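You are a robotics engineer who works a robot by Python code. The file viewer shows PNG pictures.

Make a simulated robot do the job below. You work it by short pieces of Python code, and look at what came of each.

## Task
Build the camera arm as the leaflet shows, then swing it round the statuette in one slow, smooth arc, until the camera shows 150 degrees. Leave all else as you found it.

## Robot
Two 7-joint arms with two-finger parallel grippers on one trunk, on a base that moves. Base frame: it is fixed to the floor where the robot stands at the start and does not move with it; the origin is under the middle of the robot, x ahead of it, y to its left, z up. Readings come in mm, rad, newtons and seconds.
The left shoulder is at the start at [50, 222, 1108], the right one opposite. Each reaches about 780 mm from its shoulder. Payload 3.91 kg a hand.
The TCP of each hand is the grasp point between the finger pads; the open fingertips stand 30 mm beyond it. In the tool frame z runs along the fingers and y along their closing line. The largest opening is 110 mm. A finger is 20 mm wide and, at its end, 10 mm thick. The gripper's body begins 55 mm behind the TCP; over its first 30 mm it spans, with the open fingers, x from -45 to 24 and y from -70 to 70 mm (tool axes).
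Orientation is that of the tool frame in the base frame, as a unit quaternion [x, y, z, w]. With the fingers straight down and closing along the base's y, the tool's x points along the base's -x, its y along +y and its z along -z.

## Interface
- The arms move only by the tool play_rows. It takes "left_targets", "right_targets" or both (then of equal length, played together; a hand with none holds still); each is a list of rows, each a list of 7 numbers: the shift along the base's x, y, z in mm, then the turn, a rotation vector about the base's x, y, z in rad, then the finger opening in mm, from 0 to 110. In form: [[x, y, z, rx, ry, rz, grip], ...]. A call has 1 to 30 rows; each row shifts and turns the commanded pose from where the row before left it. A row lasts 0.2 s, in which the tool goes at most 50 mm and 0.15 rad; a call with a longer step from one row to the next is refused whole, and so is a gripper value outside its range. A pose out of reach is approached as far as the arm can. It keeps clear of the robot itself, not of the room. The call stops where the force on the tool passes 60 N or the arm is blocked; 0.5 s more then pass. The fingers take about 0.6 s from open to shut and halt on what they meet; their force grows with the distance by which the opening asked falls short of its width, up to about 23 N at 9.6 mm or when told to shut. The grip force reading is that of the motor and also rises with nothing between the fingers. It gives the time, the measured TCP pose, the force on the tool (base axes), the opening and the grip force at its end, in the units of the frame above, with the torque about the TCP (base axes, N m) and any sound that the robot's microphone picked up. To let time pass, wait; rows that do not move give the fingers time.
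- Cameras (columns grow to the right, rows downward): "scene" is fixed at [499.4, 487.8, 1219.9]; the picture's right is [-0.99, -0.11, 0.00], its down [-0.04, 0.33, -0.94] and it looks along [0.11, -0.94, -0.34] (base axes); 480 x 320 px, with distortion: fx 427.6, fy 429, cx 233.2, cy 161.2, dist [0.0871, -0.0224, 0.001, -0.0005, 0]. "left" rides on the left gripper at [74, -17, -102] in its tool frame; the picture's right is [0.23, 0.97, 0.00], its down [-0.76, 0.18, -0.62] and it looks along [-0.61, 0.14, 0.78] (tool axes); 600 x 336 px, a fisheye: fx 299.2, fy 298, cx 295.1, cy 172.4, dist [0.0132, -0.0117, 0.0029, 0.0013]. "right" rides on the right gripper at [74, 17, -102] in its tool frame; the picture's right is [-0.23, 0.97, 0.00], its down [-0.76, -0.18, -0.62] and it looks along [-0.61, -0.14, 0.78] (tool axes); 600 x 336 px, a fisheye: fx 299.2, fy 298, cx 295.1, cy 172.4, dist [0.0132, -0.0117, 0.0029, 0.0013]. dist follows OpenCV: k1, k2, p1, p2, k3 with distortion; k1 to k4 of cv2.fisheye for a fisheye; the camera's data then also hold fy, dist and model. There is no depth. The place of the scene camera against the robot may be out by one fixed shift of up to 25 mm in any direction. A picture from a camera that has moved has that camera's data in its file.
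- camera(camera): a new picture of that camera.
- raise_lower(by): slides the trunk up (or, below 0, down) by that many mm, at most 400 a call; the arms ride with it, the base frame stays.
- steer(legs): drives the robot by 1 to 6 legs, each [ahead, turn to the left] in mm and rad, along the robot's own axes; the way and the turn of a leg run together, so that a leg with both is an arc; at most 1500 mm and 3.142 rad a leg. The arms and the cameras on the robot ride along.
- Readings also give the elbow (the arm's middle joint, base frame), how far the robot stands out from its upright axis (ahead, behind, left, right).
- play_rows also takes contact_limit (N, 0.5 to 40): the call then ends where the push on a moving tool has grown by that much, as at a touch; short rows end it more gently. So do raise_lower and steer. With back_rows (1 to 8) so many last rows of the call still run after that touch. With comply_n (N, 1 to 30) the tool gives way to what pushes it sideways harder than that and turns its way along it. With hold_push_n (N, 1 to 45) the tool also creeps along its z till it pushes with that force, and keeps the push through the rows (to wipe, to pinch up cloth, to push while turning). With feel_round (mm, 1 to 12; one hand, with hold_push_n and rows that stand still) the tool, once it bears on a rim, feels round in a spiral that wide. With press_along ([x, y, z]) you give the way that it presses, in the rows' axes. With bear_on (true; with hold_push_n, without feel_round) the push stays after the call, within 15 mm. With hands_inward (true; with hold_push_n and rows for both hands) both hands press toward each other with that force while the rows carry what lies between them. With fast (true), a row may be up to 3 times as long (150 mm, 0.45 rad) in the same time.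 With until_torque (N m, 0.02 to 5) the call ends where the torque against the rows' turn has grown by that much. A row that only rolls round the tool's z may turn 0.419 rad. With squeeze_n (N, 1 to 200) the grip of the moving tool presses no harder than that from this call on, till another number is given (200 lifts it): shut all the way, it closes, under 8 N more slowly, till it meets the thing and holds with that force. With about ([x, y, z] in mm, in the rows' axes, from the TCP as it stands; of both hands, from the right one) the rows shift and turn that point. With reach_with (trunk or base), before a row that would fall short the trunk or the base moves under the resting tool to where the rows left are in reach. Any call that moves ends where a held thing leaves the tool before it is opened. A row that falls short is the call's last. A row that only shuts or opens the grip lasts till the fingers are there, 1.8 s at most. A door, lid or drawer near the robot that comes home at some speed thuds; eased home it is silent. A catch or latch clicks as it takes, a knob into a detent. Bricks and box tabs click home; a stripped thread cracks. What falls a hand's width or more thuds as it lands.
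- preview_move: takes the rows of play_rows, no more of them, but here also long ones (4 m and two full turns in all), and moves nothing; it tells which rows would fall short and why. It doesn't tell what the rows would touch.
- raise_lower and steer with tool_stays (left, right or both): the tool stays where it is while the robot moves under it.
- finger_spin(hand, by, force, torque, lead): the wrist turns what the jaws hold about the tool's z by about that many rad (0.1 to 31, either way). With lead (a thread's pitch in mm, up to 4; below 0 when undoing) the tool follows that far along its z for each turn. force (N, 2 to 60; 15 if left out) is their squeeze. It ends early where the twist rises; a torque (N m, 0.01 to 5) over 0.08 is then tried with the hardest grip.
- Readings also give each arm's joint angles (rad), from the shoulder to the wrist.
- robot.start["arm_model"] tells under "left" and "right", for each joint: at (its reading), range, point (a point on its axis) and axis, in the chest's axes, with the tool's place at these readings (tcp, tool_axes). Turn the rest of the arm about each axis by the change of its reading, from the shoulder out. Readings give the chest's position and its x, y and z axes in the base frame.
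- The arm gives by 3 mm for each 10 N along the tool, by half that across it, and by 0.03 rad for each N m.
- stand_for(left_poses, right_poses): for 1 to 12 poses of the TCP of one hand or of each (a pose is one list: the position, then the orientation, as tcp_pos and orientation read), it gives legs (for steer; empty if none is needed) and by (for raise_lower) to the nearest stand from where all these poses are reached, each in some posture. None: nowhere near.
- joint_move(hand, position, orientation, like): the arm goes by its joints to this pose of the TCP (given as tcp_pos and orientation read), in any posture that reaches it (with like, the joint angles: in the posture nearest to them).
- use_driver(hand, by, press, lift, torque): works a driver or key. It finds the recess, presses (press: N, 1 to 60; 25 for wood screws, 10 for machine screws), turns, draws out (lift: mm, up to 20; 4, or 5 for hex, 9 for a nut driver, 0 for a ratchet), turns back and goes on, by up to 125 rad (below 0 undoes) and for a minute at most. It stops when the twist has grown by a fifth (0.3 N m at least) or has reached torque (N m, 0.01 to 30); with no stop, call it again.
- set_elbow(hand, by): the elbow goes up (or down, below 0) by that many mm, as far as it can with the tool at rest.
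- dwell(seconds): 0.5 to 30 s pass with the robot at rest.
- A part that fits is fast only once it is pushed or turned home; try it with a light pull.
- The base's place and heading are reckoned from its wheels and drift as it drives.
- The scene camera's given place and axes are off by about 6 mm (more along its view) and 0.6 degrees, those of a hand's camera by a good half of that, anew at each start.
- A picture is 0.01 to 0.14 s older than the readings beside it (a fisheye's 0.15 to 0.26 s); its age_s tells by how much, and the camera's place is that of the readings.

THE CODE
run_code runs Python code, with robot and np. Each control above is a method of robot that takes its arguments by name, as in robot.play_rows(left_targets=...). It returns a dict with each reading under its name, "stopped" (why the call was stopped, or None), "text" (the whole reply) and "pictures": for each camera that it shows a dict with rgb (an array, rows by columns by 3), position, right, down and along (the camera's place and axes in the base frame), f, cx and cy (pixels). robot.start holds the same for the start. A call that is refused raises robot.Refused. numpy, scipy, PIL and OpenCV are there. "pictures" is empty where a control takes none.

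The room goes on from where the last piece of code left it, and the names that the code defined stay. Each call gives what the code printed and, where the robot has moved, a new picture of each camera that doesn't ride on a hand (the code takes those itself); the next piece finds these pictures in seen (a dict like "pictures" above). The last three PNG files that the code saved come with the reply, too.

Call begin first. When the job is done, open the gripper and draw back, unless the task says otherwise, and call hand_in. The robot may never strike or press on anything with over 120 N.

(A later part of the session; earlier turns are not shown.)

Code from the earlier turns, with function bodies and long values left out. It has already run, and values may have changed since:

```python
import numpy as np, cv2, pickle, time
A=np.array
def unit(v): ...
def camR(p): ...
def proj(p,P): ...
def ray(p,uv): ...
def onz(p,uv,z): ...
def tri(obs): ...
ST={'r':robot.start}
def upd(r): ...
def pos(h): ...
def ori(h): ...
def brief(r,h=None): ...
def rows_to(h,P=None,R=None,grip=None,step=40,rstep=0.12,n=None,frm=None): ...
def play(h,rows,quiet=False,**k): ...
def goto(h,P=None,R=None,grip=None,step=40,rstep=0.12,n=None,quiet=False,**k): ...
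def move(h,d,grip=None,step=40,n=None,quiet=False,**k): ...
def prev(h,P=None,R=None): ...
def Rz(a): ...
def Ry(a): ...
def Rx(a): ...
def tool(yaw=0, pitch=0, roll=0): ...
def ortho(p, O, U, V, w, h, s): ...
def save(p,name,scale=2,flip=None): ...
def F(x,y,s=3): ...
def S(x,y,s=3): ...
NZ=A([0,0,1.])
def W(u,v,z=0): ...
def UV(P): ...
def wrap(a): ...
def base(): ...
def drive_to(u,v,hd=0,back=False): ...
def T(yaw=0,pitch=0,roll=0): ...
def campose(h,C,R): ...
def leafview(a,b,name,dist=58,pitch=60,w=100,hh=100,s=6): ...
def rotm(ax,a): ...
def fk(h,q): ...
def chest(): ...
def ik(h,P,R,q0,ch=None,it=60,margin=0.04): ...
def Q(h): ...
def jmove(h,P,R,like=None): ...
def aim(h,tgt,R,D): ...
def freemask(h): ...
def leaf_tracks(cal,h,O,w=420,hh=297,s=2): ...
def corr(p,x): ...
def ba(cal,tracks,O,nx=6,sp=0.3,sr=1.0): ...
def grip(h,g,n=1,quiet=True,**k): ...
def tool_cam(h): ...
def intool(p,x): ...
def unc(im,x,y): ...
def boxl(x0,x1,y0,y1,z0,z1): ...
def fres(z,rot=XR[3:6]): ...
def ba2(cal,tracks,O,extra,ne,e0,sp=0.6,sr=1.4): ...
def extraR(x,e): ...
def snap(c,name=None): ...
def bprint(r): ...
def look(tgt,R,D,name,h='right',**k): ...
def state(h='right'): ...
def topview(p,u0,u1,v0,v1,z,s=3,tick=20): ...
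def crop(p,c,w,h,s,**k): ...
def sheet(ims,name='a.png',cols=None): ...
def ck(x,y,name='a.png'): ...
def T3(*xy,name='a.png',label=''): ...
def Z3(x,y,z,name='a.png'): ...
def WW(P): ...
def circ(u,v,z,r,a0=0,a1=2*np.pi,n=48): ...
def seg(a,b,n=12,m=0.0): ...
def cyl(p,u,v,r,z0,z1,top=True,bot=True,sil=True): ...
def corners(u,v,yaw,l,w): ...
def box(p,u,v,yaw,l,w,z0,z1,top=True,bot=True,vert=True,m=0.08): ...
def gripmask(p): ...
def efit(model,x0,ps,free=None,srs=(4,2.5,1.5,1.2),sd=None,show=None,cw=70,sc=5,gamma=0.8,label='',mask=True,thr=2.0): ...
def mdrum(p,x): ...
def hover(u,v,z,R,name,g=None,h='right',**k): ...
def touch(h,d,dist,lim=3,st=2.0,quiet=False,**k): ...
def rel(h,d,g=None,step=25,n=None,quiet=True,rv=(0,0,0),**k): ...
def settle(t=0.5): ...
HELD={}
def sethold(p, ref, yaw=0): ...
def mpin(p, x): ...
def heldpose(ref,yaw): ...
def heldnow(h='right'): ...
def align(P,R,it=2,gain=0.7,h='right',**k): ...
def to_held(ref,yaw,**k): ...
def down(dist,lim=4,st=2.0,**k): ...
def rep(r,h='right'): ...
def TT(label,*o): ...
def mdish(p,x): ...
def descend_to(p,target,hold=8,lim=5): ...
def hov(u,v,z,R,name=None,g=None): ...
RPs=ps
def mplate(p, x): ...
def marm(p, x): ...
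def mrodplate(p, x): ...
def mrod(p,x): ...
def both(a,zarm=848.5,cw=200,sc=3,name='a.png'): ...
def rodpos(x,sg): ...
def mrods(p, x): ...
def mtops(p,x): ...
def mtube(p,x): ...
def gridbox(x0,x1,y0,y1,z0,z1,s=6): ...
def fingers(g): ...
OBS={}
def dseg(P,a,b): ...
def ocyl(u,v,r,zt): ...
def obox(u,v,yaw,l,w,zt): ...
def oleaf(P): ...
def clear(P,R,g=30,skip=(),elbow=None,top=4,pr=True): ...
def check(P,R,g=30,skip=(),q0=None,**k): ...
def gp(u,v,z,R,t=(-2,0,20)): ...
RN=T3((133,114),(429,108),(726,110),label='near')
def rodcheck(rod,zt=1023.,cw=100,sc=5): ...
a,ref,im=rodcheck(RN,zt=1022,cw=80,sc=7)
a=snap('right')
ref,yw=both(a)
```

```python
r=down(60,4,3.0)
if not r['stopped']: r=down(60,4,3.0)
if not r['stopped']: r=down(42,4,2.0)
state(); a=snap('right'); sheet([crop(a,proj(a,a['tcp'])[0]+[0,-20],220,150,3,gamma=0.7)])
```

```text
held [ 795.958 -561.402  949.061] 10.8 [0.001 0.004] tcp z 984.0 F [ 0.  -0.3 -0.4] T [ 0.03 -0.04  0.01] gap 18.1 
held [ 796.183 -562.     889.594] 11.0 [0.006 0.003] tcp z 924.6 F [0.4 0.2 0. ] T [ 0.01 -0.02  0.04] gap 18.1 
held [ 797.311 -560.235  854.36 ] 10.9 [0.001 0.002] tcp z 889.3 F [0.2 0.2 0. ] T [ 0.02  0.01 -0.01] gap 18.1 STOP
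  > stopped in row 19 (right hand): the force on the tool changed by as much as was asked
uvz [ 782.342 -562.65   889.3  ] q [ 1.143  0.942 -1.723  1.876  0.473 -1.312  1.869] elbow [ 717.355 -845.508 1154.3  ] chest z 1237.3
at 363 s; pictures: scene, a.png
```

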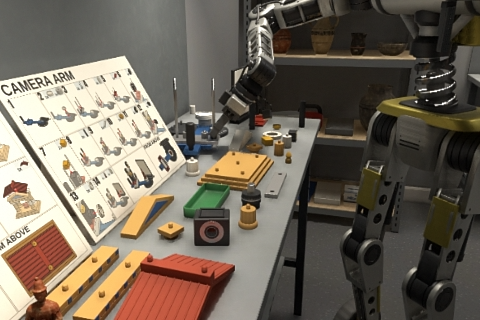

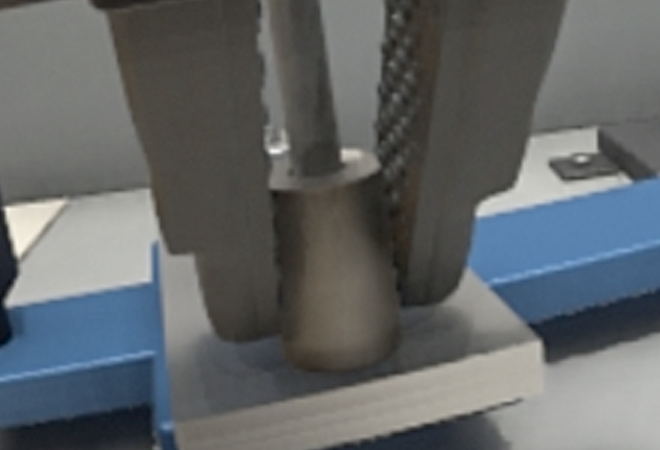

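```python
grip('right',36,3); rel('right',ori('right').apply([0,0,-60]),step=15); rel('right',[0,0,130],step=30); 
goto('right',W(760,-700,1090),T(0,10),quiet=True); state()
for pit in (22,30,38):
  for yaw in (-20,-10,0,10):
    R=T(yaw,pit); P=W(1011.4,-958.2,841)-R.apply([-2,0,20]); print(pit,yaw,end=' '); check(P,R,34,skip=('table',),top=3,q0=[1.6,1.8,-1.9,1.0,1.0,-1.0,1.0])
```

```text
uvz [ 759.205 -698.273 1088.6  ] q [ 1.506  1.485 -1.354  2.149  1.477 -1.672  1.452] elbow [ 675.534 -983.254 1239.1  ] chest z 1236.1
22 -20 ik 0.0 [ 1.39  1.28 -2.35  0.81  2.01 -0.57  0.66] elbow [ 702. -936. 1204.] [(-10.4, 'wall', 'body'), (50.0, 'screen', 'cam'), (121.4, 'dish', 'cam')]
22 -10 ik 0.0 [ 1.38  1.3  -2.35  0.81  2.14 -0.53  0.36] elbow [ 699. -943. 1205.] [(0.9, 'wall', 'body'), (45.0, 'screen', 'cam'), (142.3, 'tube1', 'cam')]
22 0 ik 0.1 [ 1.35  1.32 -2.32  0.78  2.33 -0.52  0.02] elbow [ 696. -947. 1203.] [(12.8, 'wall', 'body'), (44.7, 'screen', 'cam'), (149.3, 'tube1', 'cam')]
22 10 ik 0.0 [ 1.3   1.31 -2.32  0.73  2.56 -0.55 -0.35] elbow [ 696. -946. 1199.] [(0.9, 'wall', 'body'), (46.2, 'screen', 'cam'), (161.0, 'dish', 'body')]
30 -20 ik 0.0 [ 1.47  1.33 -2.42  0.98  1.54 -0.44  1.11] elbow [ 696. -949. 1212.] [(0.9, 'wall', 'body'), (31.6, 'screen', 'forearm'), (112.4, 'dish', 'cam')]
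30 -10 ik 0.1 [ 1.46  1.36 -2.42  0.98  1.71 -0.35  0.78] elbow [ 691. -958. 1213.] [(8.2, 'wall', 'fingers'), (29.7, 'screen', 'forearm'), (131.5, 'tube1', 'cam')]
30 0 ik 0.0 [ 1.4   1.39 -2.37  0.96  2.06 -0.3   0.26] elbow [ 686. -965. 1211.] [(12.7, 'wall', 'fingers'), (29.1, 'screen', 'forearm'), (140.5, 'tube1', 'cam')]
30 10 ik 0.1 [ 1.29  1.4  -2.26  0.9   2.49 -0.32 -0.33] elbow [ 684. -969. 1206.] [(8.2, 'wall', 'fingers'), (29.9, 'screen', 'forearm'), (158.1, 'tube1', 'cam')]
38 -20 ik 0.0 [ 1.48  1.35 -2.46  1.1   0.97 -0.41  1.67] elbow [ 693. -955. 1213.] [(3.7, 'wall', 'fingers'), (8.4, 'screen', 'forearm'), (108.7, 'dish', 'cam')]
38 -10 ik 0.0 [ 1.48  1.39 -2.47  1.1   0.96 -0.27  1.52] elbow [ 686. -966. 1215.] [(5.9, 'screen', 'forearm'), (7.6, 'wall', 'fingers'), (124.8, 'tube1', 'cam')]
38 0 ik 0.1 [ 1.49  1.41 -2.53  1.07  1.19 -0.11  1.16] elbow [ 683. -972. 1215.] [(6.0, 'screen', 'forearm'), (12.1, 'wall', 'fingers'), (135.3, 'tube1', 'cam')]
38 10 ik 0.1 [ 1.44  1.41 -2.53  1.    0.18  0.11  2.06] elbow [ 682. -973. 1213.] [(7.6, 'wall', 'fingers'), (8.3, 'screen', 'forearm'), (154.9, 'tube1', 'cam')]
at 368 s; pictures: scene
```

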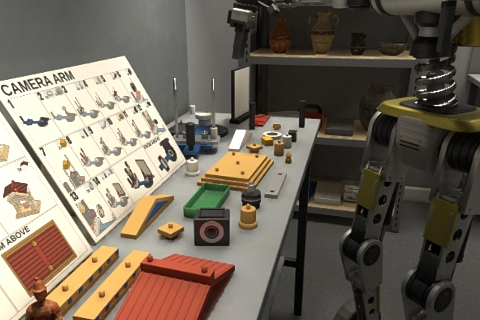

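```python
def now(g=None,**k):
    print('uvz',UV(pos('right')).round(1),'elbow',UV(ST['r']['right_elbow']).round(),end=' '); return clear(pos('right'),ori('right'),ST['r']['right_finger_gap'],elbow=UV(ST['r']['right_elbow']),**k)
R=T(0,25)
goto('right',W(880,-850,1090),R,quiet=True); now()
goto('right',W(975,-958,1080),R,quiet=True); now()
q0=hover(980,-958,1000,R,'G0'); now()
q1=hover(985,-958,930,R,'G1'); now()
sh=[]; xs=efit(mtube,[1011,-958,10,820,850,4.3],[q0,q1],free=[0,1],srs=(4,3,2,1.2),show=sh,cw=70,sc=5); sheet(sh)
for p in RPs+[q0,q1]: efit(mtube,xs,[p],free=[0,1],srs=(2,1.5,1.2))
```

```text
uvz [ 878.4 -849.8 1090.6] elbow [  600. -1058.  1245.] [(82.4, 'screen', 'fingers'), (136.0, 'wall', 'fingers'), (187.0, 'dish', 'fingers'), (198.9, 'tube1', 'fingers')]
uvz [ 975.9 -957.4 1079.6] elbow [  619. -1044.  1244.] [(38.3, 'wall', 'fingers'), (125.4, 'screen', 'cam'), (228.1, 'table', 'fingers'), (258.6, 'dish', 'fingers')]
uvz [ 981.2 -959.3 1001. ] elbow [  631. -1036.  1245.] [(33.0, 'wall', 'fingers'), (57.0, 'screen', 'cam'), (149.5, 'table', 'fingers'), (201.8, 'tube1', 'cam')]
uvz [ 984.4 -956.6  930. ] elbow [  653. -1015.  1232.] [(23.7, 'screen', 'cam'), (29.6, 'wall', 'fingers'), (78.4, 'table', 'fingers'), (155.4, 'tube1', 'cam')]
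 [1013.15 -958.79   10.    820.    850.      4.3 ] med 0.24
 [1012.1  -958.42   10.    820.    850.      4.3 ] med 0.15
 [1011.1  -957.71   10.    820.    850.      4.3 ] med 0.15
 [1011.95 -957.95   10.    820.    850.      4.3 ] med 0.1
 [1012.44 -958.64   10.    820.    850.      4.3 ] med 0.18
 [1013.44 -958.84   10.    820.    850.      4.3 ] med 0.17
at 373 s; pictures: scene, a.png
```

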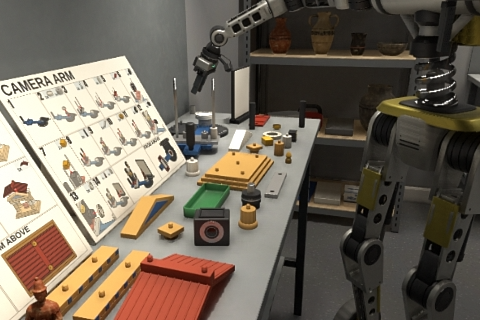

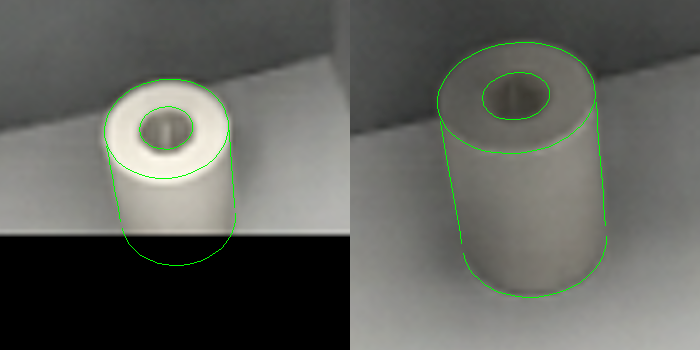

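```python
tg=gp(1012.3,-958.5,841,R,(-2,0,21))
align(W(tg[0],tg[1],tg[2]+40),R,contact_limit=6); now(skip=('table',))
r=rel('right',[0,0,-40],n=8,contact_limit=5); now(skip=('table',))
r=grip('right',0,4,quiet=False); settle()
b=snap('right'); sh=[]; x1=efit(mtube,[1012.3,-958.5,10,820,850,4.3],[b],free=[0,1],srs=(3,2,1.2),show=sh,cw=90,sc=4,mask=False); sheet(sh); sethold(b,(x1[0],x1[1],820),0)
rel('right',W(-8,0,40),step=10); goto('right',W(980,-958,1085),R,quiet=True,step=30); now(); rep(ST['r'])
```

```text
uvz [1001.  -958.   899.8] elbow [ 673. -988. 1212.] [(13.3, 'wall', 'fingers'), (40.6, 'screen', 'cam'), (154.0, 'tube1', 'cam'), (162.9, 'dish', 'body')]
uvz [1001.3 -958.8  859.8] elbow [ 686. -965. 1202.] [(12.9, 'wall', 'fingers'), (40.9, 'screen', 'cam'), (145.9, 'tube1', 'cam'), (154.6, 'dish', 'body')]
right pos [  863.8 -1084.3   859.9] z [ 0.419 -0.058 -0.906] y [ 0.135  0.991 -0.001] F [-0.5, -0.4, -0.1] T [0.0, -0.03, 0.03] gap 17.8 gf 22.8
  > right joints allow a turn about the tool's z of: [2.967, -3.142]
 [1012.29 -958.57   10.    820.    850.      4.3 ] med 0.23
held at [ 6.402 -0.455 41.389] tilt [-0.422 -0.003 -0.907]
uvz [ 978.9 -958.5 1085.4] elbow [  624. -1042.  1243.] [(35.4, 'wall', 'fingers'), (132.2, 'screen', 'cam'), (234.0, 'table', 'fingers'), (270.4, 'tube1', 'cam')]
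held [ 990.547 -958.986 1045.186] 0.1 [-0.001 -0.002] tcp z 1085.4 F [-0.8  0.9  0. ] T [ 0.02  0.02 -0.02] gap 17.8
at 384 s; pictures: scene, a.png
```

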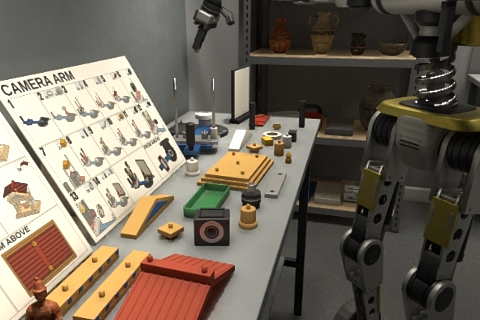

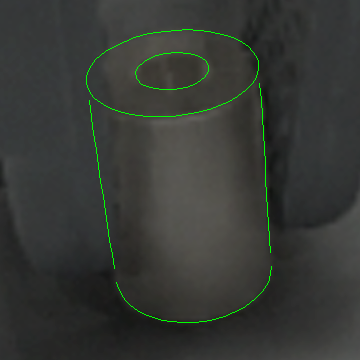

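```python
goto('right',W(860,-820,1090),R,quiet=True); goto('right',W(730,-660,1090),R,quiet=True); goto('right',W(725,-445,1050),R,quiet=True); now()
goto('right',W(745,-442,930),R,quiet=True); now()
to_held((783,-442,832),0,step=20); now(skip=('table',))
r=down(18,3,1.5); hn=heldnow()[0]
grip('right',36,3); rel('right',W(-8,0,45),step=15)
qs=[hover(770,-442,940,T(-10,12),'H0')]; now()
R=T(11,38); tg=gp(hn[0],hn[1],843,R); a=hov(tg[0]-8,tg[1]-1,tg[2]+36,R); qs.append(a); now()
sh=[]; xs=efit(mtube,[hn[0],hn[1],10,820,850,4.3],qs,free=[0,1],srs=(3,2,1.2),show=sh,cw=90,sc=4); sheet(sh)
for p in qs: x1=efit(mtube,xs,[p],free=[0,1],srs=(2,1.5,1.2))
```

```text
uvz [ 725.3 -445.5 1048.6] elbow [ 718. -724. 1209.] [(103.6, 'rodN', 'fingers'), (129.3, 'handle', 'fingers'), (160.2, 'column', 'fingers'), (163.7, 'leaflet', 'fingers')]
uvz [ 743.9 -440.6  931.7] elbow [ 707. -720. 1157.] [(50.7, 'column', 'fingers'), (53.2, 'big', 'fingers'), (56.2, 'rodN', 'body'), (56.7, 'handle', 'fingers')]
held [ 782.854 -443.712  831.942] 0.29983514865227234 [0.003 0.003]
uvz [ 771.3 -443.   872.2] elbow [ 701. -715. 1134.] [(24.4, 'column', 'fingers'), (30.6, 'handle', 'fingers'), (35.7, 'leaflet', 'fingers'), (36.8, 'big', 'fingers')]
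held [ 782.198 -442.59   819.942] 0.3 [0.003 0.003] tcp z 860.2 F [-0.2 -0.9 -0.7] T [-0.01 -0.   -0.01] gap 17.8 STOP
  > stopped in row 11 (right hand): the force on the tool changed by as much as was asked
uvz [ 770.8 -443.8  939.5] elbow [ 708. -721. 1157.] [(37.4, 'handle', 'fingers'), (38.6, 'rodN', 'body'), (45.9, 'column', 'fingers'), (66.5, 'big', 'fingers')]
uvz [ 760.8 -446.4  893.3] elbow [ 706. -736. 1138.] [(19.5, 'column', 'fingers'), (28.9, 'handle', 'fingers'), (36.7, 'big', 'fingers'), (43.5, 'table', 'fingers')]
 [ 782.2  -442.88   10.    820.    850.      4.3 ] med 0.26
 [ 782.16 -444.62   10.    820.    850.      4.3 ] med 0.14
 [ 782.22 -442.84   10.    820.    850.      4.3 ] med 0.18
at 404 s; pictures: scene, a.png
```

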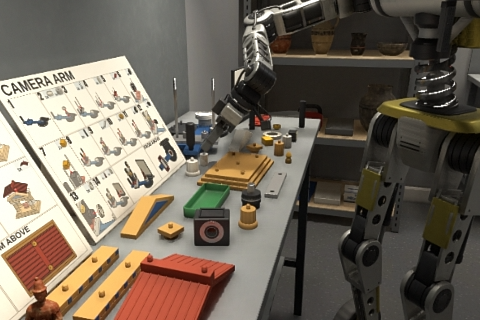

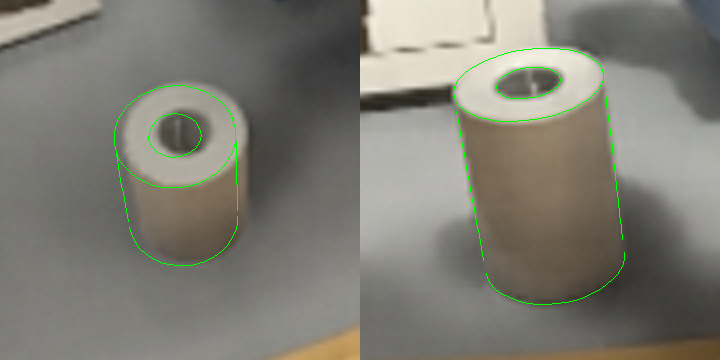

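```python
ZV=821.5
for p in qs: x1=efit(mtube,[xs[0],xs[1],10,ZV,ZV+30,4.3],[p],free=[0,1],srs=(3,2,1.5,1.2))
xs=x1; tg=gp(xs[0],xs[1],843.5,R); r=descend_to(a,tg)
r=grip('right',0,4,quiet=False); settle()
b=snap('right'); p1=pos('right'); print(UV(b['tcp']),UV(p1))
sethold(b,(xs[0],xs[1],ZV),11); Rh=HELD['R']
rel('right',[0,0,40],step=10); rel('right',W(-50,-10,40),step=20); settle()
c=snap('right'); ref,yw=both(c); sh=[]; print(ref)
def mtube2(p,x): return mtube(p,[x[0],x[1],x[3],x[2],x[2]+x[4],x[5]])
x1=efit(mtube2,[ref[0],ref[1],ref[2],10,30,4.3],[c],free=[1,2],srs=(4,3,2,1.2),show=sh,cw=90,sc=5,mask=False); sheet(sh)
x2=efit(mtube2,x1,[c],free=[0,1,2],srs=(1.5,1.2),mask=False)
```

```text
[ 781.31 -444.32   10.    821.5   851.5     4.3 ] med 0.18
 [ 779.7  -443.02   10.    821.5   851.5     4.3 ] med 0.22
corr [  6.091   0.765 -35.498]
at [ 765.722 -444.209  857.1  ] tz [ 0.617  0.037 -0.786] F [0.8, 0.1, -0.4]
right pos [ 699.2 -542.5  857. ] z [ 0.617  0.033 -0.786] y [-0.051  0.999  0.001] F [-0.6, -0.5, 0.8] T [0.02, 0.03, -0.02] gap 18.2 gf 22.6
  > right joints allow a turn about the tool's z of: [2.094, -5.236]
[ 765.365 -445.059  857.144] [ 765.695 -444.011  857.1  ]
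held at [10.66  -0.677 36.961] tilt [-0.618  0.001 -0.786]
[ 730.643 -453.216  902.761]
 [ 730.64 -452.72  901.79   10.     30.      4.3 ] med 0.27
 [ 733.62 -452.44  900.89   10.     30.      4.3 ] med 0.25
at 412 s; pictures: scene, a.png
```

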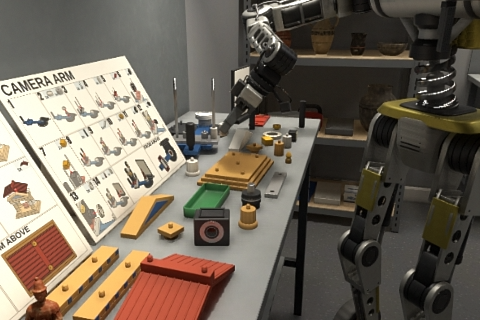

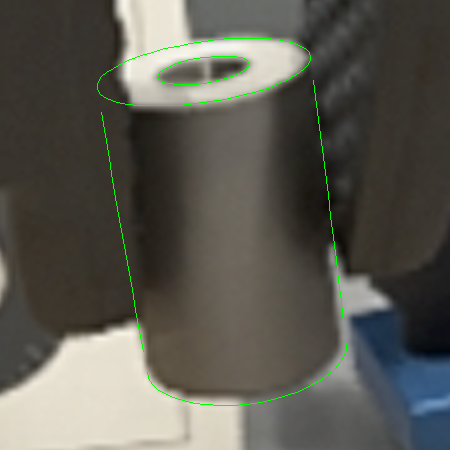

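```python
sethold(c,(731.6,-452.6,901.5),11); HELD['R']=Rh
P,R=heldpose((725,-480,1060),11); goto('right',P,R,step=30,quiet=True)
P,R=heldpose((860,-580,1075),72); goto('right',P,R,step=25,quiet=True); now()
RF=A([896.0,-540.9,1024.3])
to_held((RF[0],RF[1],1045),72,step=15); to_held((RF[0],RF[1],1031),72,step=6); settle(); now()
def lateral(a,rod,ref,zt=1024.3):
    # sideways offset rod - held axis as the camera sees it
    d=unit(UV(a['position'])[:2]-A(rod[:2])); n=A([-d[1],d[0]])
    m=lambda p,x: cyl(p,rod[0]+n[0]*x[0],rod[1]+n[1]*x[0],x[1],zt-32,zt-8,top=False,bot=False)
    x=efit(m,[0,3.9],[a],srs=(4,3,2,1.2)); rr=A(rod[:2])+n*x[0]; o=(rr-ref[:2])@n
    print('rod at',rr,'shift needed',n*o); return n*o
a,ref,im=rodcheck(RF,1024.3); sheet([im]); print(ref); dd=lateral(a,RF,ref)
```

```text
held at [10.611 -0.25  38.604] tilt [-0.617  0.002 -0.787]
uvz [ 855.  -595.2 1110.4] elbow [ 690. -963. 1232.] [(73.3, 'rodN', 'fingers'), (75.9, 'rodF', 'fingers'), (113.7, 'wall', 'body'), (151.6, 'leaflet', 'fingers')]
held [ 896.266 -540.536 1043.407] 72.37495546819689 [ 0.008 -0.003]
held [ 896.689 -540.905 1031.935] 72.30049851334103 [0.005 0.002]
uvz [ 891.7 -555.3 1068.9] elbow [ 713. -917. 1219.] [(17.1, 'rodF', 'fingers'), (76.8, 'wall', 'body'), (78.4, 'rodN', 'body'), (92.6, 'leaflet', 'fingers')]
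[ 896.372 -540.807 1032.304]
 [-0.23  3.72] med 0.18
rod at [ 895.791 -540.8  ] shift needed [-0.475  0.228]
at 423 s; pictures: scene, a.png
```

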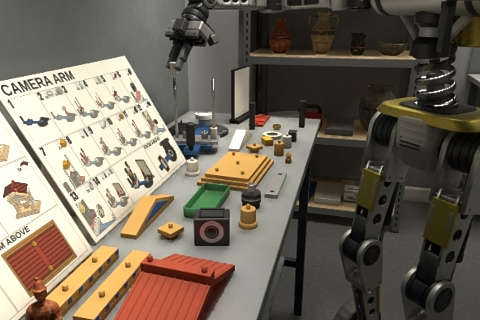

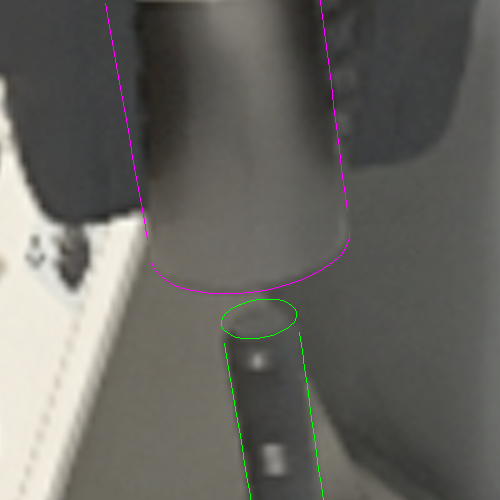

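```python
rel('right',W(dd[0],dd[1],0))
r=down(22,3.5,1.0); rep(settle(1.0))
```

```text
held [ 895.709 -539.625 1007.935] 72.3 [0.005 0.002] tcp z 1044.9 F [ 0.2  0.1 -0.8] T [-0.01 -0.01  0.01] gap 18.2 
held [ 895.709 -539.625 1008.135] 72.3 [0.005 0.002] tcp z 1045.1 F [ 0.3  0.3 -0.2] T [-0.    0.02 -0.01] gap 18.2
at 429 s; pictures: scene
```

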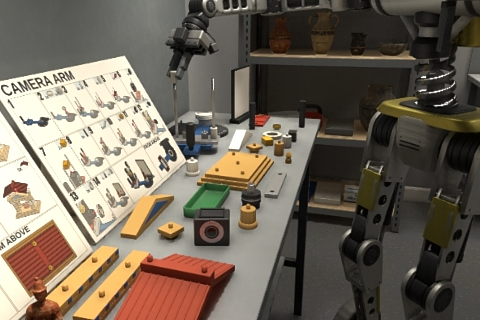

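```python
r=down(50,4,3.0); now(skip=('table',))
if not r['stopped']: r=down(50,4,3.0); now(skip=('table',))
if not r['stopped']: r=down(heldnow()[0][2]-872,4,2.0); now(skip=('table',))
if not r['stopped']:
    r=grip('right',32,3,quiet=False); rel('right',ori('right').apply([0,0,-40]),step=10); now()
    a=snap('right'); sheet([crop(a,proj(a,W(880,-545,880))[0],220,150,3,gamma=0.7)])
```

```text
held [ 895.876 -539.109  992.493] 72.3 [ 0.002 -0.001] tcp z 1029.4 F [-0.1 -0.6  0.4] T [-0.01 -0.01  0.03] gap 18.2 STOP
  > stopped in row 8 (right hand): the force on the tool changed by as much as was asked
uvz [ 890.9 -553.8 1029.4] elbow [ 707. -915. 1207.] [(3.8, 'rodF', 'fingers'), (41.1, 'rodN', 'body'), (77.9, 'wall', 'body'), (84.5, 'leaflet', 'fingers')]
at 431 s; pictures: scene
```

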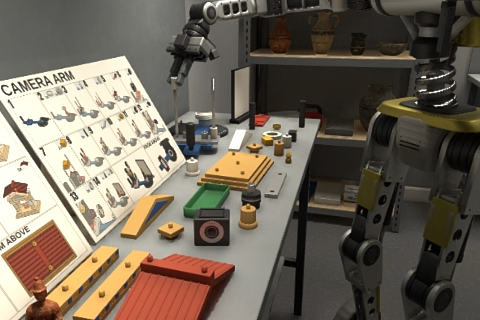

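```python
rel('right',W(0,-1.0,2.0)); rep(settle())
r=down(16,4,1.0)
```

```text
held [ 893.837 -541.201  993.793] 72.3 [ 0.002 -0.001] tcp z 1030.7 F [-0.2 -0.2 -0.5] T [-0.01 -0.02 -0.05] gap 18.2 
held [ 895.919 -540.919  978.193] 72.3 [ 0.002 -0.001] tcp z 1015.1 F [ 0.2 -0.3 -0.8] T [-0.02 -0.01  0.02] gap 18.2
at 436 s; pictures: scene
```

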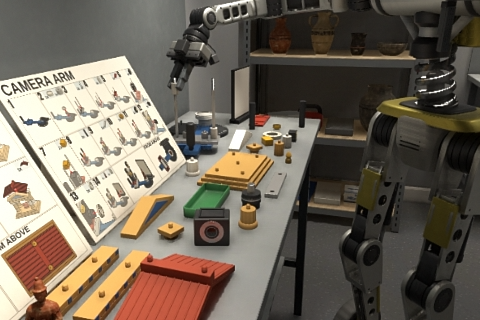

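```python
r=down(50,4,3.0); now(skip=('table',))
if not r['stopped']: r=down(heldnow()[0][2]-872,4,2.0); now(skip=('table',))
if not r['stopped']:
    r=grip('right',32,3,quiet=False); rel('right',ori('right').apply([0,0,-40]),step=10); now()
    a=snap('right'); sheet([crop(a,proj(a,W(880,-545,880))[0],220,150,3,gamma=0.7)])
```

```text
held [ 894.229 -541.854  928.993] 72.3 [ 0.002 -0.001] tcp z 965.9 F [-0.5  0.5  0.7] T [0.02 0.02 0.02] gap 18.2 
uvz [ 889.3 -556.6  965.9] elbow [ 713. -909. 1189.] [(3.1, 'rodF', 'fingers'), (15.1, 'rodN', 'body'), (59.2, 'boss', 'fingers'), (59.2, 'handle', 'fingers')]
held [ 896.757 -540.67   871.018] 72.3 [ 0.    -0.002] tcp z 907.9 F [ 1.3 -0.2 -0.1] T [-0.03  0.01  0.02] gap 18.2 
uvz [ 891.8 -555.4  907.9] elbow [ 711. -893. 1167.] [(1.2, 'boss', 'fingers'), (5.1, 'rodF', 'fingers'), (17.0, 'rodN', 'body'), (22.1, 'plate', 'fingers')]
right pos [ 809.3 -669.9  907.8] z [ 0.266  0.558 -0.786] y [-0.901  0.434  0.003] F [0.6, -0.5, -0.6] T [-0.01, 0.01, 0.02] gap 32.0 gf 0.0
  > right joints allow a turn about the tool's z of: [3.316, -2.618]
uvz [ 883.8 -580.5  939.5] elbow [ 704. -922. 1182.] [(17.2, 'rodN', 'body'), (17.5, 'rodF', 'fingers'), (33.0, 'boss', 'fingers'), (53.8, 'plate', 'fingers')]
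at 448 s; pictures: scene, a.png
```

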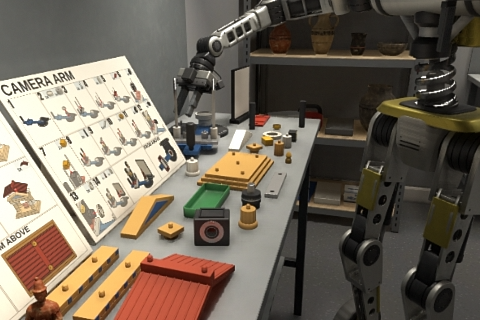

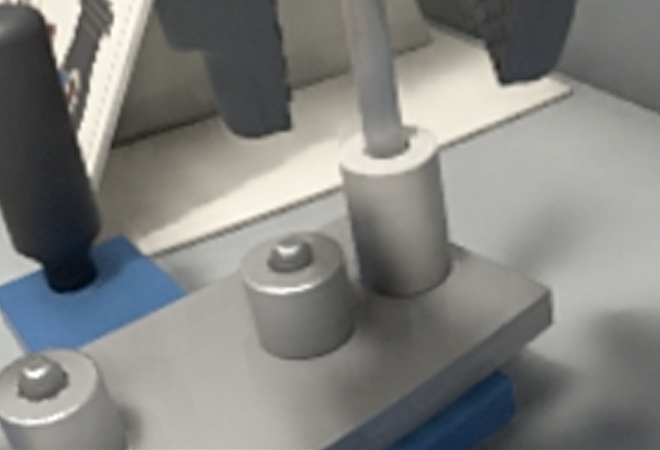

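```python
rel('right',ori('right').apply([0,0,-30]),step=15); rel('right',[0,0,130],step=30); now()
goto('right',W(760,-760,1090),T(20,0),quiet=True,grip=70)
ps=[hover(735,-905,1045,T(0,0),'Q0'),hover(715,-905,990,T(0,0),'Q1')]; now()
goto('right',W(715,-915,1045),T(0,0),quiet=True); ps.append(hover(725,-925,1045,T(80,0),'Q2')); now()
sheet([crop(p,proj(p,W(741,-909,826))[0],150,130,4,gamma=0.8) for p in ps])
```

```text
uvz [ 876.  -597.8 1093.6] elbow [ 694. -957. 1224.] [(61.6, 'rodF', 'fingers'), (71.8, 'rodN', 'fingers'), (92.8, 'wall', 'body'), (141.4, 'leaflet', 'fingers')]
uvz [ 714.7 -904.5  991. ] elbow [  518. -1090.  1274.] [(52.4, 'screen', 'body'), (70.3, 'tube1', 'fingers'), (121.8, 'tube2', 'fingers'), (140.9, 'table', 'fingers')]
uvz [ 725.8 -926.1 1045.4] elbow [  497. -1097.  1274.] [(27.3, 'screen', 'fingers'), (141.6, 'tube2', 'fingers'), (150.5, 'tube1', 'fingers'), (195.3, 'table', 'fingers')]
at 460 s; pictures: scene, a.png
```

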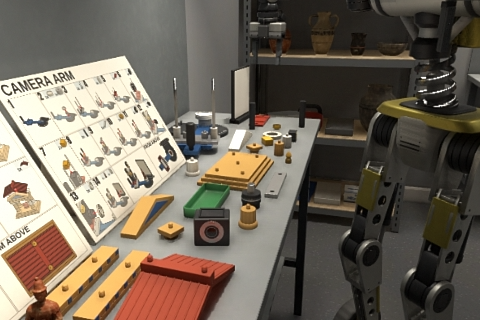

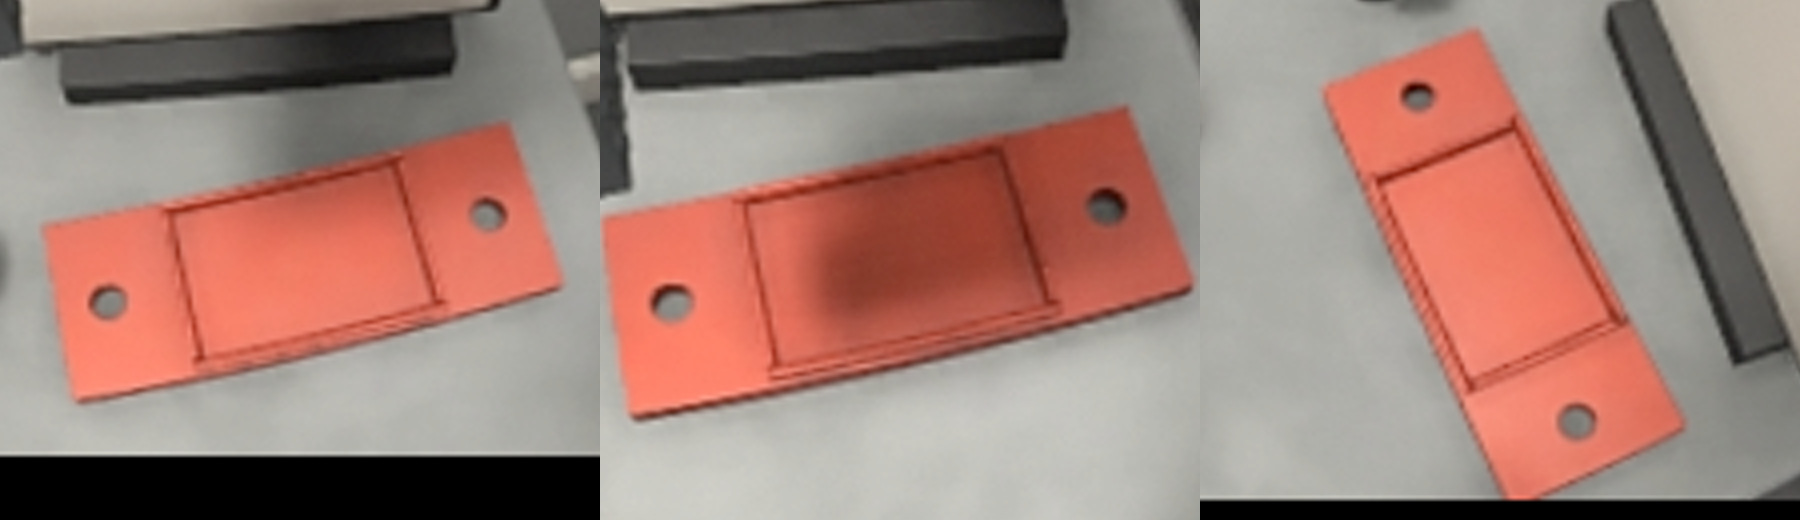

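```python
h1=T3((108,300),(672,301),(1417,96)); h2=T3((488,214),(1106,206),(1576,421))
for xy in [((174,215),(747,206),(1381,183)),((396,168),(1001,155),(1510,132)),((434,299),(1045,302),(1470,386))]: pass
def mflat(p,x): # u v yaw l w ztop holed holer
    c,s=np.cos(np.radians(x[2])),np.sin(np.radians(x[2])); out=box(p,x[0],x[1],x[2],x[3],x[4],x[5]-5,x[5],bot=False,vert=False)
    for sg in (1,-1): out.append(circ(x[0]+sg*c*x[6],x[1]+sg*s*x[6],x[5],x[7],n=24))
    return out
m=(h1+h2)/2; yw=np.degrees(np.arctan2(h1[1]-h2[1],h1[0]-h2[0]))
sh=[]; xp=efit(mflat,[m[0],m[1],yw,130,48,827.5,52,4.7],ps,srs=(3,2,1.2),show=sh,cw=150,sc=4); 
for p in ps: efit(mflat,xp,[p],free=[0,1,2],srs=(2,1.5,1.2))
for xy in [(176,216),(396,168),(434,299),(204,356)]: print(Z3(*xy,829))
sheet(sh[1:2],'b.png')
OBS['foot']=obox(803,-908,-6.5,44,112,832)
for pit in (25,30,38):
    R=T(yw,pit); 
    for xg in (-56,):
        d=A([np.cos(np.radians(yw)),np.sin(np.radians(yw))]); g=xp[:2]+d*xg
        P=W(g[0],g[1],823)-R.apply([10,0,30]); print(pit,xg,end=' '); check(P,R,62,skip=('table',),top=3)
```

```text
[ 738.19  -857.365  832.992] err 0.8
 [ 739.977 -959.392  831.867] err 0.9
 [ 739.15 -907.83   90.99  129.96   50.78  830.57   51.31    4.82] med 0.33
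 [ 738.52 -909.04   90.96  129.96   50.78  830.57   51.31    4.82] med 0.19
 [ 739.47 -907.62   90.91  129.96   50.78  830.57   51.31    4.82] med 0.24
 [ 739.33 -907.76   90.96  129.96   50.78  830.57   51.31    4.82] med 0.14
[ 758.764 -879.378  829.   ]
[ 759.32  -940.197  829.   ]
[ 720.937 -940.369  829.   ]
[ 719.284 -879.201  829.   ]
25 -56 ik 0.1 [ 1.74  2.17 -2.33  1.58  1.99 -0.91 -1.63] elbow [  511. -1095.  1194.] [(0.0, 'foot', 'fingers'), (0.0, 'screen', 'body'), (100.9, 'tube2', 'body')]
30 -56 ik 0.0 [ 1.81  2.2  -2.35  1.51  2.07 -0.98 -1.74] elbow [  505. -1095.  1180.] [(0.0, 'foot', 'fingers'), (0.0, 'screen', 'body'), (106.9, 'tube2', 'body')]
38 -56 ik 0.0 [ 1.94  2.24 -2.4   1.38  2.18 -1.11 -1.89] elbow [  498. -1091.  1157.] [(0.0, 'foot', 'fingers'), (0.0, 'screen', 'body'), (117.1, 'tube2', 'body')]
at 460 s; pictures: b.png
```

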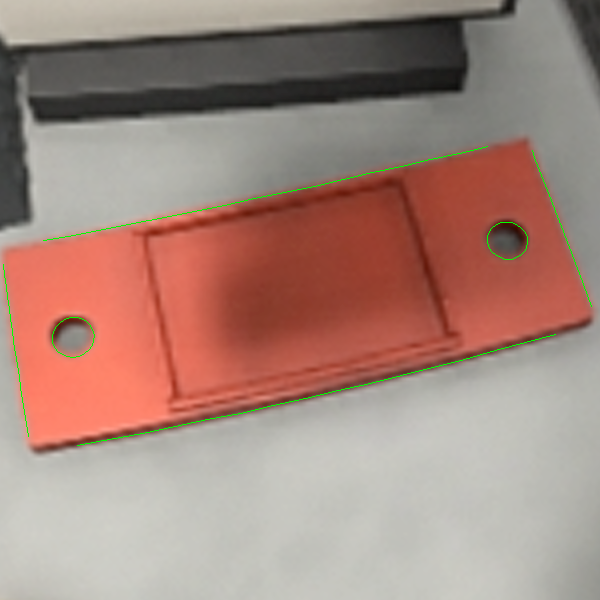

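```python
R=T(1,4)
goto('right',W(715,-915,1045),T(1,4),quiet=True,grip=80)
goto('right',W(722,-908.5,900),R,quiet=True); align(W(733,-908.5,868),R); now(skip=('table',))
r=touch('right',-NZ,16,2.5,1.0); zc=pos('right')[2]
rel('right',[0,0,1.0]); r=grip('right',0,4,quiet=False,squeeze_n=12)
a=snap('right'); sheet([crop(a,proj(a,W(739,-908,828))[0],260,130,3,gamma=0.7)])
```

```text
uvz [ 734.3 -907.9  868.1] elbow [  575. -1069.  1249.] [(13.9, 'screen', 'body'), (25.7, 'tube1', 'body'), (28.9, 'foot', 'fingers'), (61.9, 'tube2', 'cam')]
right pos [ 604.3 -997.9  858.6] z [ 0.068 -0.008 -0.998] y [0.12  0.993 0.   ] F [-1.0, -0.1, 0.3] T [-0.02, -0.01, 0.03] gap 80.4 gf 0.1
STOPPED: stopped in row 12 (right hand): the force on the tool changed by as much as was asked; the commanded pose now lies on the row's line, as far along as the tool got
  > right joints allow a turn about the tool's z of: [2.094, -4.014]
  > stopped in row 12 (right hand): the force on the tool changed by as much as was asked; the commanded pose now lies on the row's line, as far along as the tool got
  uvz [ 732.556 -907.934  858.6  ]
right pos [ 604.  -999.8  859.8] z [ 0.068 -0.006 -0.998] y [0.122 0.993 0.002] F [-0.3, -0.1, 0.3] T [0.0, -0.05, -0.01] gap 66.7 gf 11.5
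  > right joints allow a turn about the tool's z of: [2.094, -4.014]
at 472 s; pictures: scene, a.png
```

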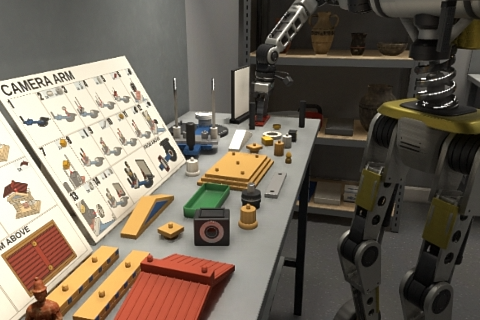

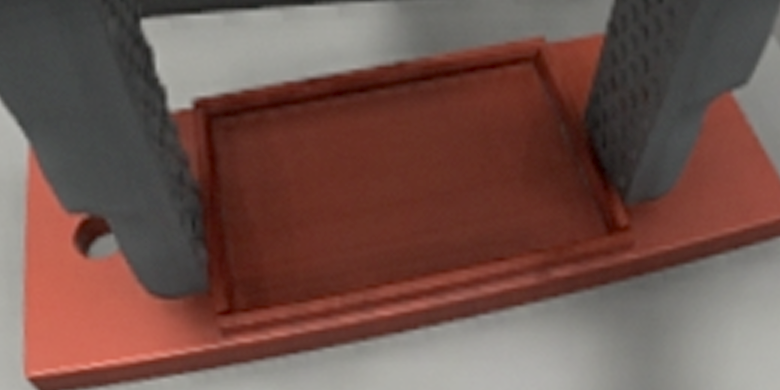

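```python
r=rel('right',W(-47,-10,0.5),step=4,contact_limit=6); print(r['stopped'],r['right_finger_gap'])
grip('right',82,3,squeeze_n=200); rel('right',[0,0,60],step=15)
q0=hover(690,-918,960,T(0,0),'Q3',g=66); now()
goto('right',W(690,-918,990),T(45,0),quiet=True); a=hov(692,-915,950,T(91,0),'Q4'); now()
sh=[]; xp=efit(mflat,[692,-918,91,132,51.5,829.5,52,4.8],[q0,a],free=[0,1,2,3,4,6,7],srs=(6,4,2.5,1.2),show=sh,cw=200,sc=3); sheet(sh)
```

```text
None 66.7
uvz [ 691.4 -919.9  958.9] elbow [  505. -1095.  1286.] [(54.9, 'screen', 'body'), (74.6, 'tube1', 'fingers'), (88.3, 'tube2', 'fingers'), (108.8, 'table', 'fingers')]
uvz [ 691.8 -914.7  950.2] elbow [  517. -1088.  1293.] [(32.5, 'screen', 'body'), (59.0, 'tube2', 'fingers'), (86.8, 'tube1', 'fingers'), (98.6, 'foot', 'fingers')]
 [ 693.28 -918.82   90.81  130.93   49.61  829.5    51.47    4.79] med 0.19
at 485 s; pictures: scene, a.png
```

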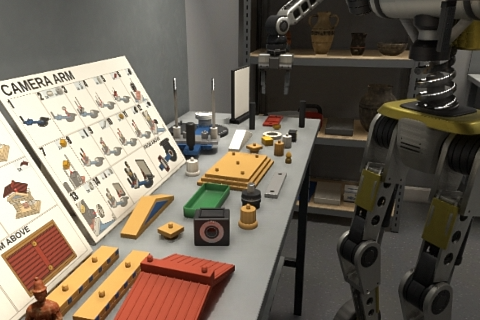

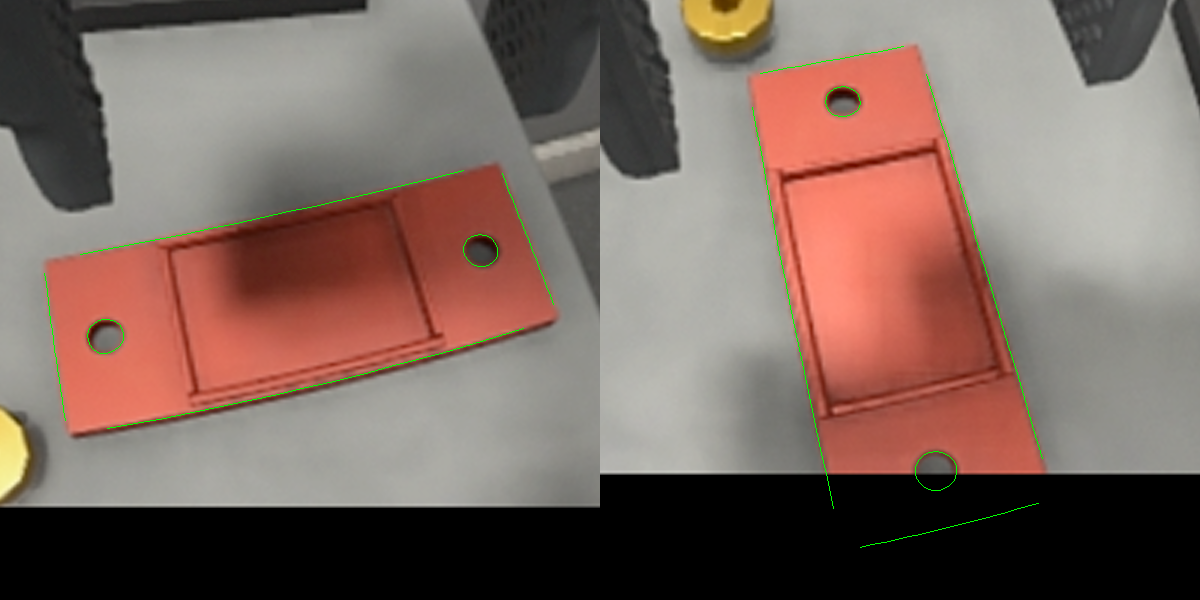

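```python
R=T(90.8,0); a=hov(693.3,-923.8,885,R,g=66); now(skip=('table',)); sh=[]
xp=efit(mflat,[693.3,-918.8,90.8,131.5,50,829.5,51.8,4.8],[a],free=[0,1,2],srs=(3,2,1.2),show=sh,cw=270,sc=2)
r=descend_to(a,(xp[0],xp[1]-5,851.8))
r=grip('right',0,4,quiet=False); settle()
b=snap('right'); xp=efit(mflat,xp,[b],free=[0,1,2],srs=(3,2,1.2),show=sh,cw=270,sc=2); sethold(b,(xp[0],xp[1],ZV),xp[2])
rel('right',[0,0,40],step=10); settle(); c=snap('right'); ref,yw=both(c); print(ref,yw)
x1=efit(mflat,[ref[0],ref[1],yw,131.5,50,ref[2]+8,51.8,4.8],[c],free=[0,1,2,5],srs=(3,2,1.2),show=sh,cw=270,sc=2); sheet(sh)
```

```text
uvz [ 692.3 -923.1  884.6] elbow [  551. -1080.  1275.] [(31.1, 'screen', 'body'), (41.6, 'tube2', 'body'), (48.1, 'foot', 'fingers'), (67.6, 'tube1', 'body')]
 [ 693.54 -918.08   90.8   131.5    50.    829.5    51.8     4.8 ] med 0.55
corr [  1.763  -0.079 -33.581]
at [ 694.123 -922.213  852.1  ] tz [ 0.001  0.001 -1.   ] F [-0.7, -0.3, 0.4]
right pos [  564.2 -1006.9   851.9] z [ 0.001  0.001 -1.   ] y [-0.993  0.121 -0.001] F [-0.2, 0.1, -0.1] T [-0.02, 0.03, 0.02] gap 49.4 gf 22.6
  > right joints allow a turn about the tool's z of: [4.014, -2.443]
 [ 694.02 -919.17   90.71  131.5    50.    829.5    51.8     4.8 ] med 0.39
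held at [-5.077  0.431 30.322] tilt [-0.001 -0.002 -1.   ]
[ 694.356 -920.395  860.895] 90.81912556906254
 [ 694.83 -920.93   90.87  131.5    50.    867.97   51.8     4.8 ] med 0.28
at 494 s; pictures: scene, a.png
```

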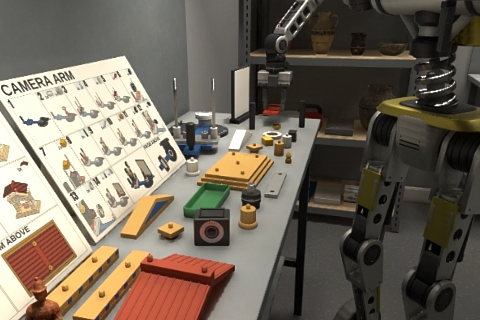

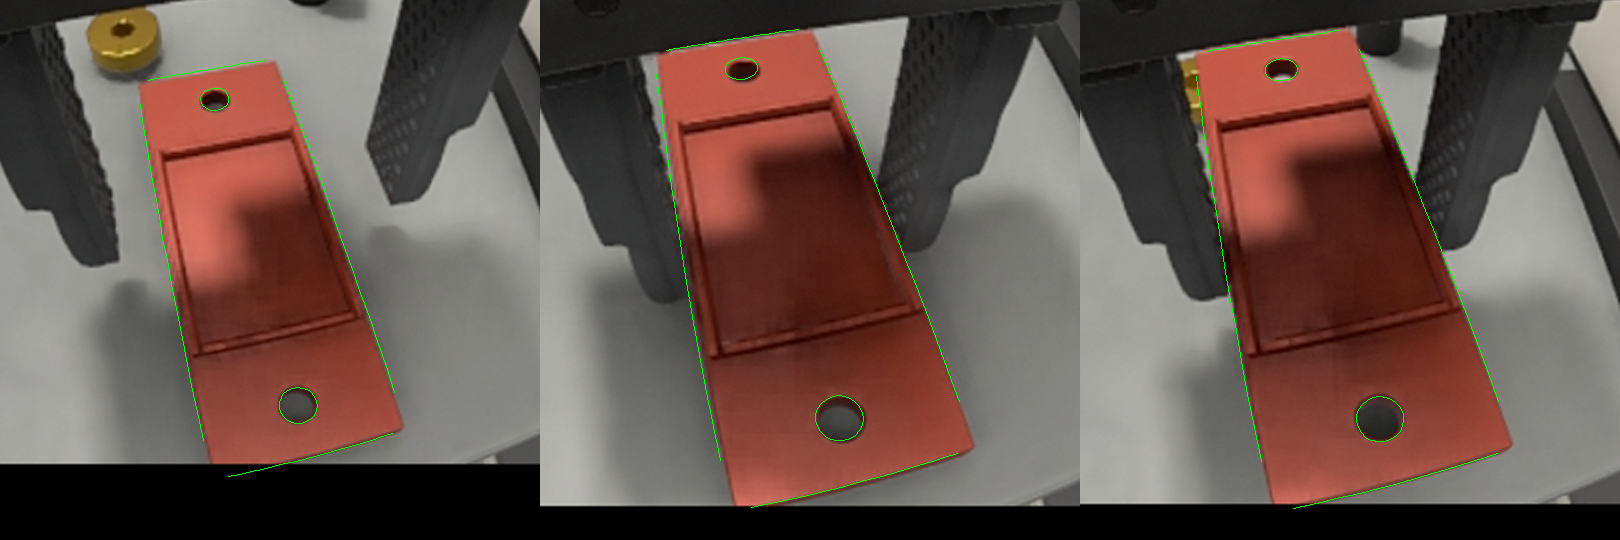

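```python
sethold(c,(x1[0],x1[1],x1[5]-8),x1[2]); HELD['R']=b['R'].inv()*Rz(xp[2]-7.7)
goto('right',W(695,-900,1090),None,quiet=True,step=30)
P,R=heldpose((800,-680,1065),40); goto('right',P,R,quiet=True,step=30)
CAR=A([845.3,-550.9]); CY=11.1
to_held((*CAR,1060),CY,step=25); to_held((*CAR,1031),CY,step=10); settle(); now()
a=snap('right'); ref,yw=both(a); print(ref,yw)
x1=efit(mflat,[ref[0],ref[1],yw,131.5,50,ref[2]+8,51.8,4.8],[a],free=[0,1,2],srs=(3,2,1.2))
L=mflat(a,x1); rods=[(l,(255,0,255)) for l in mtops(a,[*CAR,CY,1023.5,3.7])]
sheet([crop(a,proj(a,W(*rodpos([*CAR,CY],s),1028))[0],70,70,7,lines=L+rods,gamma=0.7) for s in (-1,1)])
```

```text
held at [-4.534 -0.035 31.244] tilt [-0.001 -0.002 -1.   ]
held [ 844.288 -551.248 1061.083] 11.483603553955927 [-0.005 -0.001]
held [ 843.516 -550.359 1031.246] 10.906755067474249 [0.003 0.002]
uvz [ 839.1 -551.1 1062.4] elbow [ 729. -812. 1193.] [(39.9, 'rodN', 'fingers'), (50.6, 'rodF', 'fingers'), (108.0, 'leaflet', 'body'), (115.2, 'handle', 'fingers')]
[ 846.191 -551.756 1031.953] 10.972684904508979
 [ 846.17 -551.69   11.12  131.5    50.   1039.95   51.8     4.8 ] med 0.26
at 505 s; pictures: scene, a.png
```

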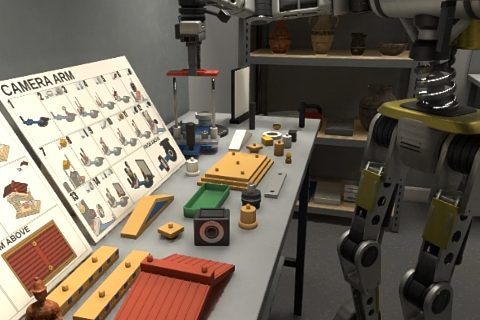

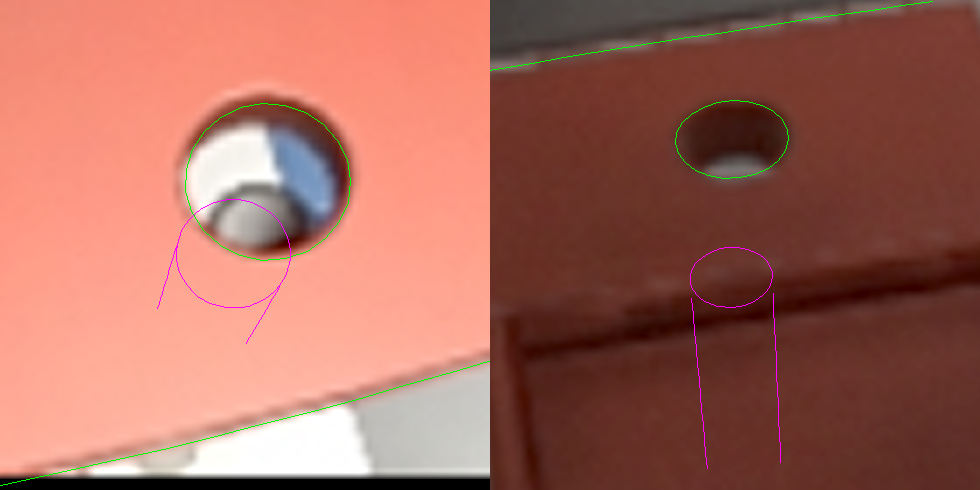

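```python
rel('right',W(0,-0.7,0))
r=down(22,3,1.0); rep(settle())
a=snap('right'); ref,yw=both(a); L=mflat(a,[ref[0],ref[1],yw,131.5,50,ref[2]+8,51.8,4.8])
sheet([crop(a,proj(a,W(*rodpos([*CAR,CY],s),ref[2]+8))[0],70,70,5,lines=L,gamma=0.7) for s in (-1,1)])
```

```text
held [ 844.917 -551.484 1009.238] 10.9 [0.005 0.003] tcp z 1040.5 F [ 0.   0.4 -1.1] T [ 0.02  0.   -0.02] gap 49.4 
held [ 844.805 -551.398 1009.338] 10.9 [0.005 0.003] tcp z 1040.6 F [ 0.   0.7 -1.6] T [ 0.   -0.02 -0.02] gap 49.4
at 511 s; pictures: scene, a.png
```

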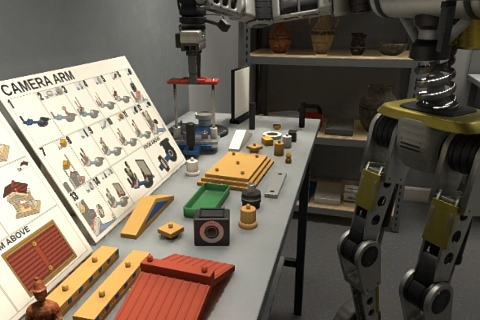

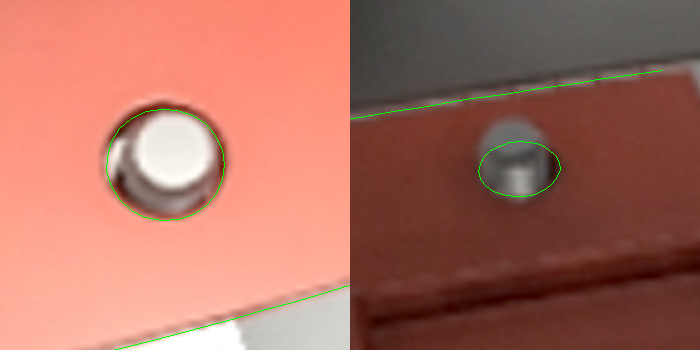

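```python
r=down(30,3.5,1.5)
if not r['stopped']: r=down(60,3.5,2.0); now()
if not r['stopped']: r=down(40,3.5,1.5); now()
a=snap('right'); save(a,'a.png',2)
```

```text
held [ 846.476 -551.071  978.438] 10.9 [0.005 0.003] tcp z 1009.7 F [-0.5 -0.9 -1.4] T [0.01 0.02 0.  ] gap 49.4 
held [ 845.935 -551.548  918.938] 10.9 [0.005 0.003] tcp z 950.2 F [-1.  -0.6 -1.1] T [-0.02 -0.   -0.01] gap 49.4 
uvz [ 841.6 -552.2  950.2] elbow [ 721. -811. 1146.] [(6.9, 'rodF', 'body'), (13.1, 'rodN', 'body2'), (22.8, 'handle', 'fingers'), (45.4, 'boss', 'fingers')]
held [ 843.99  -551.449  887.065] 10.8 [-0.001 -0.   ] tcp z 918.3 F [0.1 1.2 0.1] T [-0.01  0.02  0.02] gap 49.4 STOP
  > stopped in row 25 (right hand): the force on the tool changed by as much as was asked
uvz [ 839.5 -552.2  918.3] elbow [ 720. -812. 1138.] [(1.8, 'rodN', 'body2'), (7.0, 'rodF', 'body2'), (17.3, 'handle', 'fingers'), (18.5, 'boss', 'fingers')]
at 527 s; pictures: scene, a.png
```

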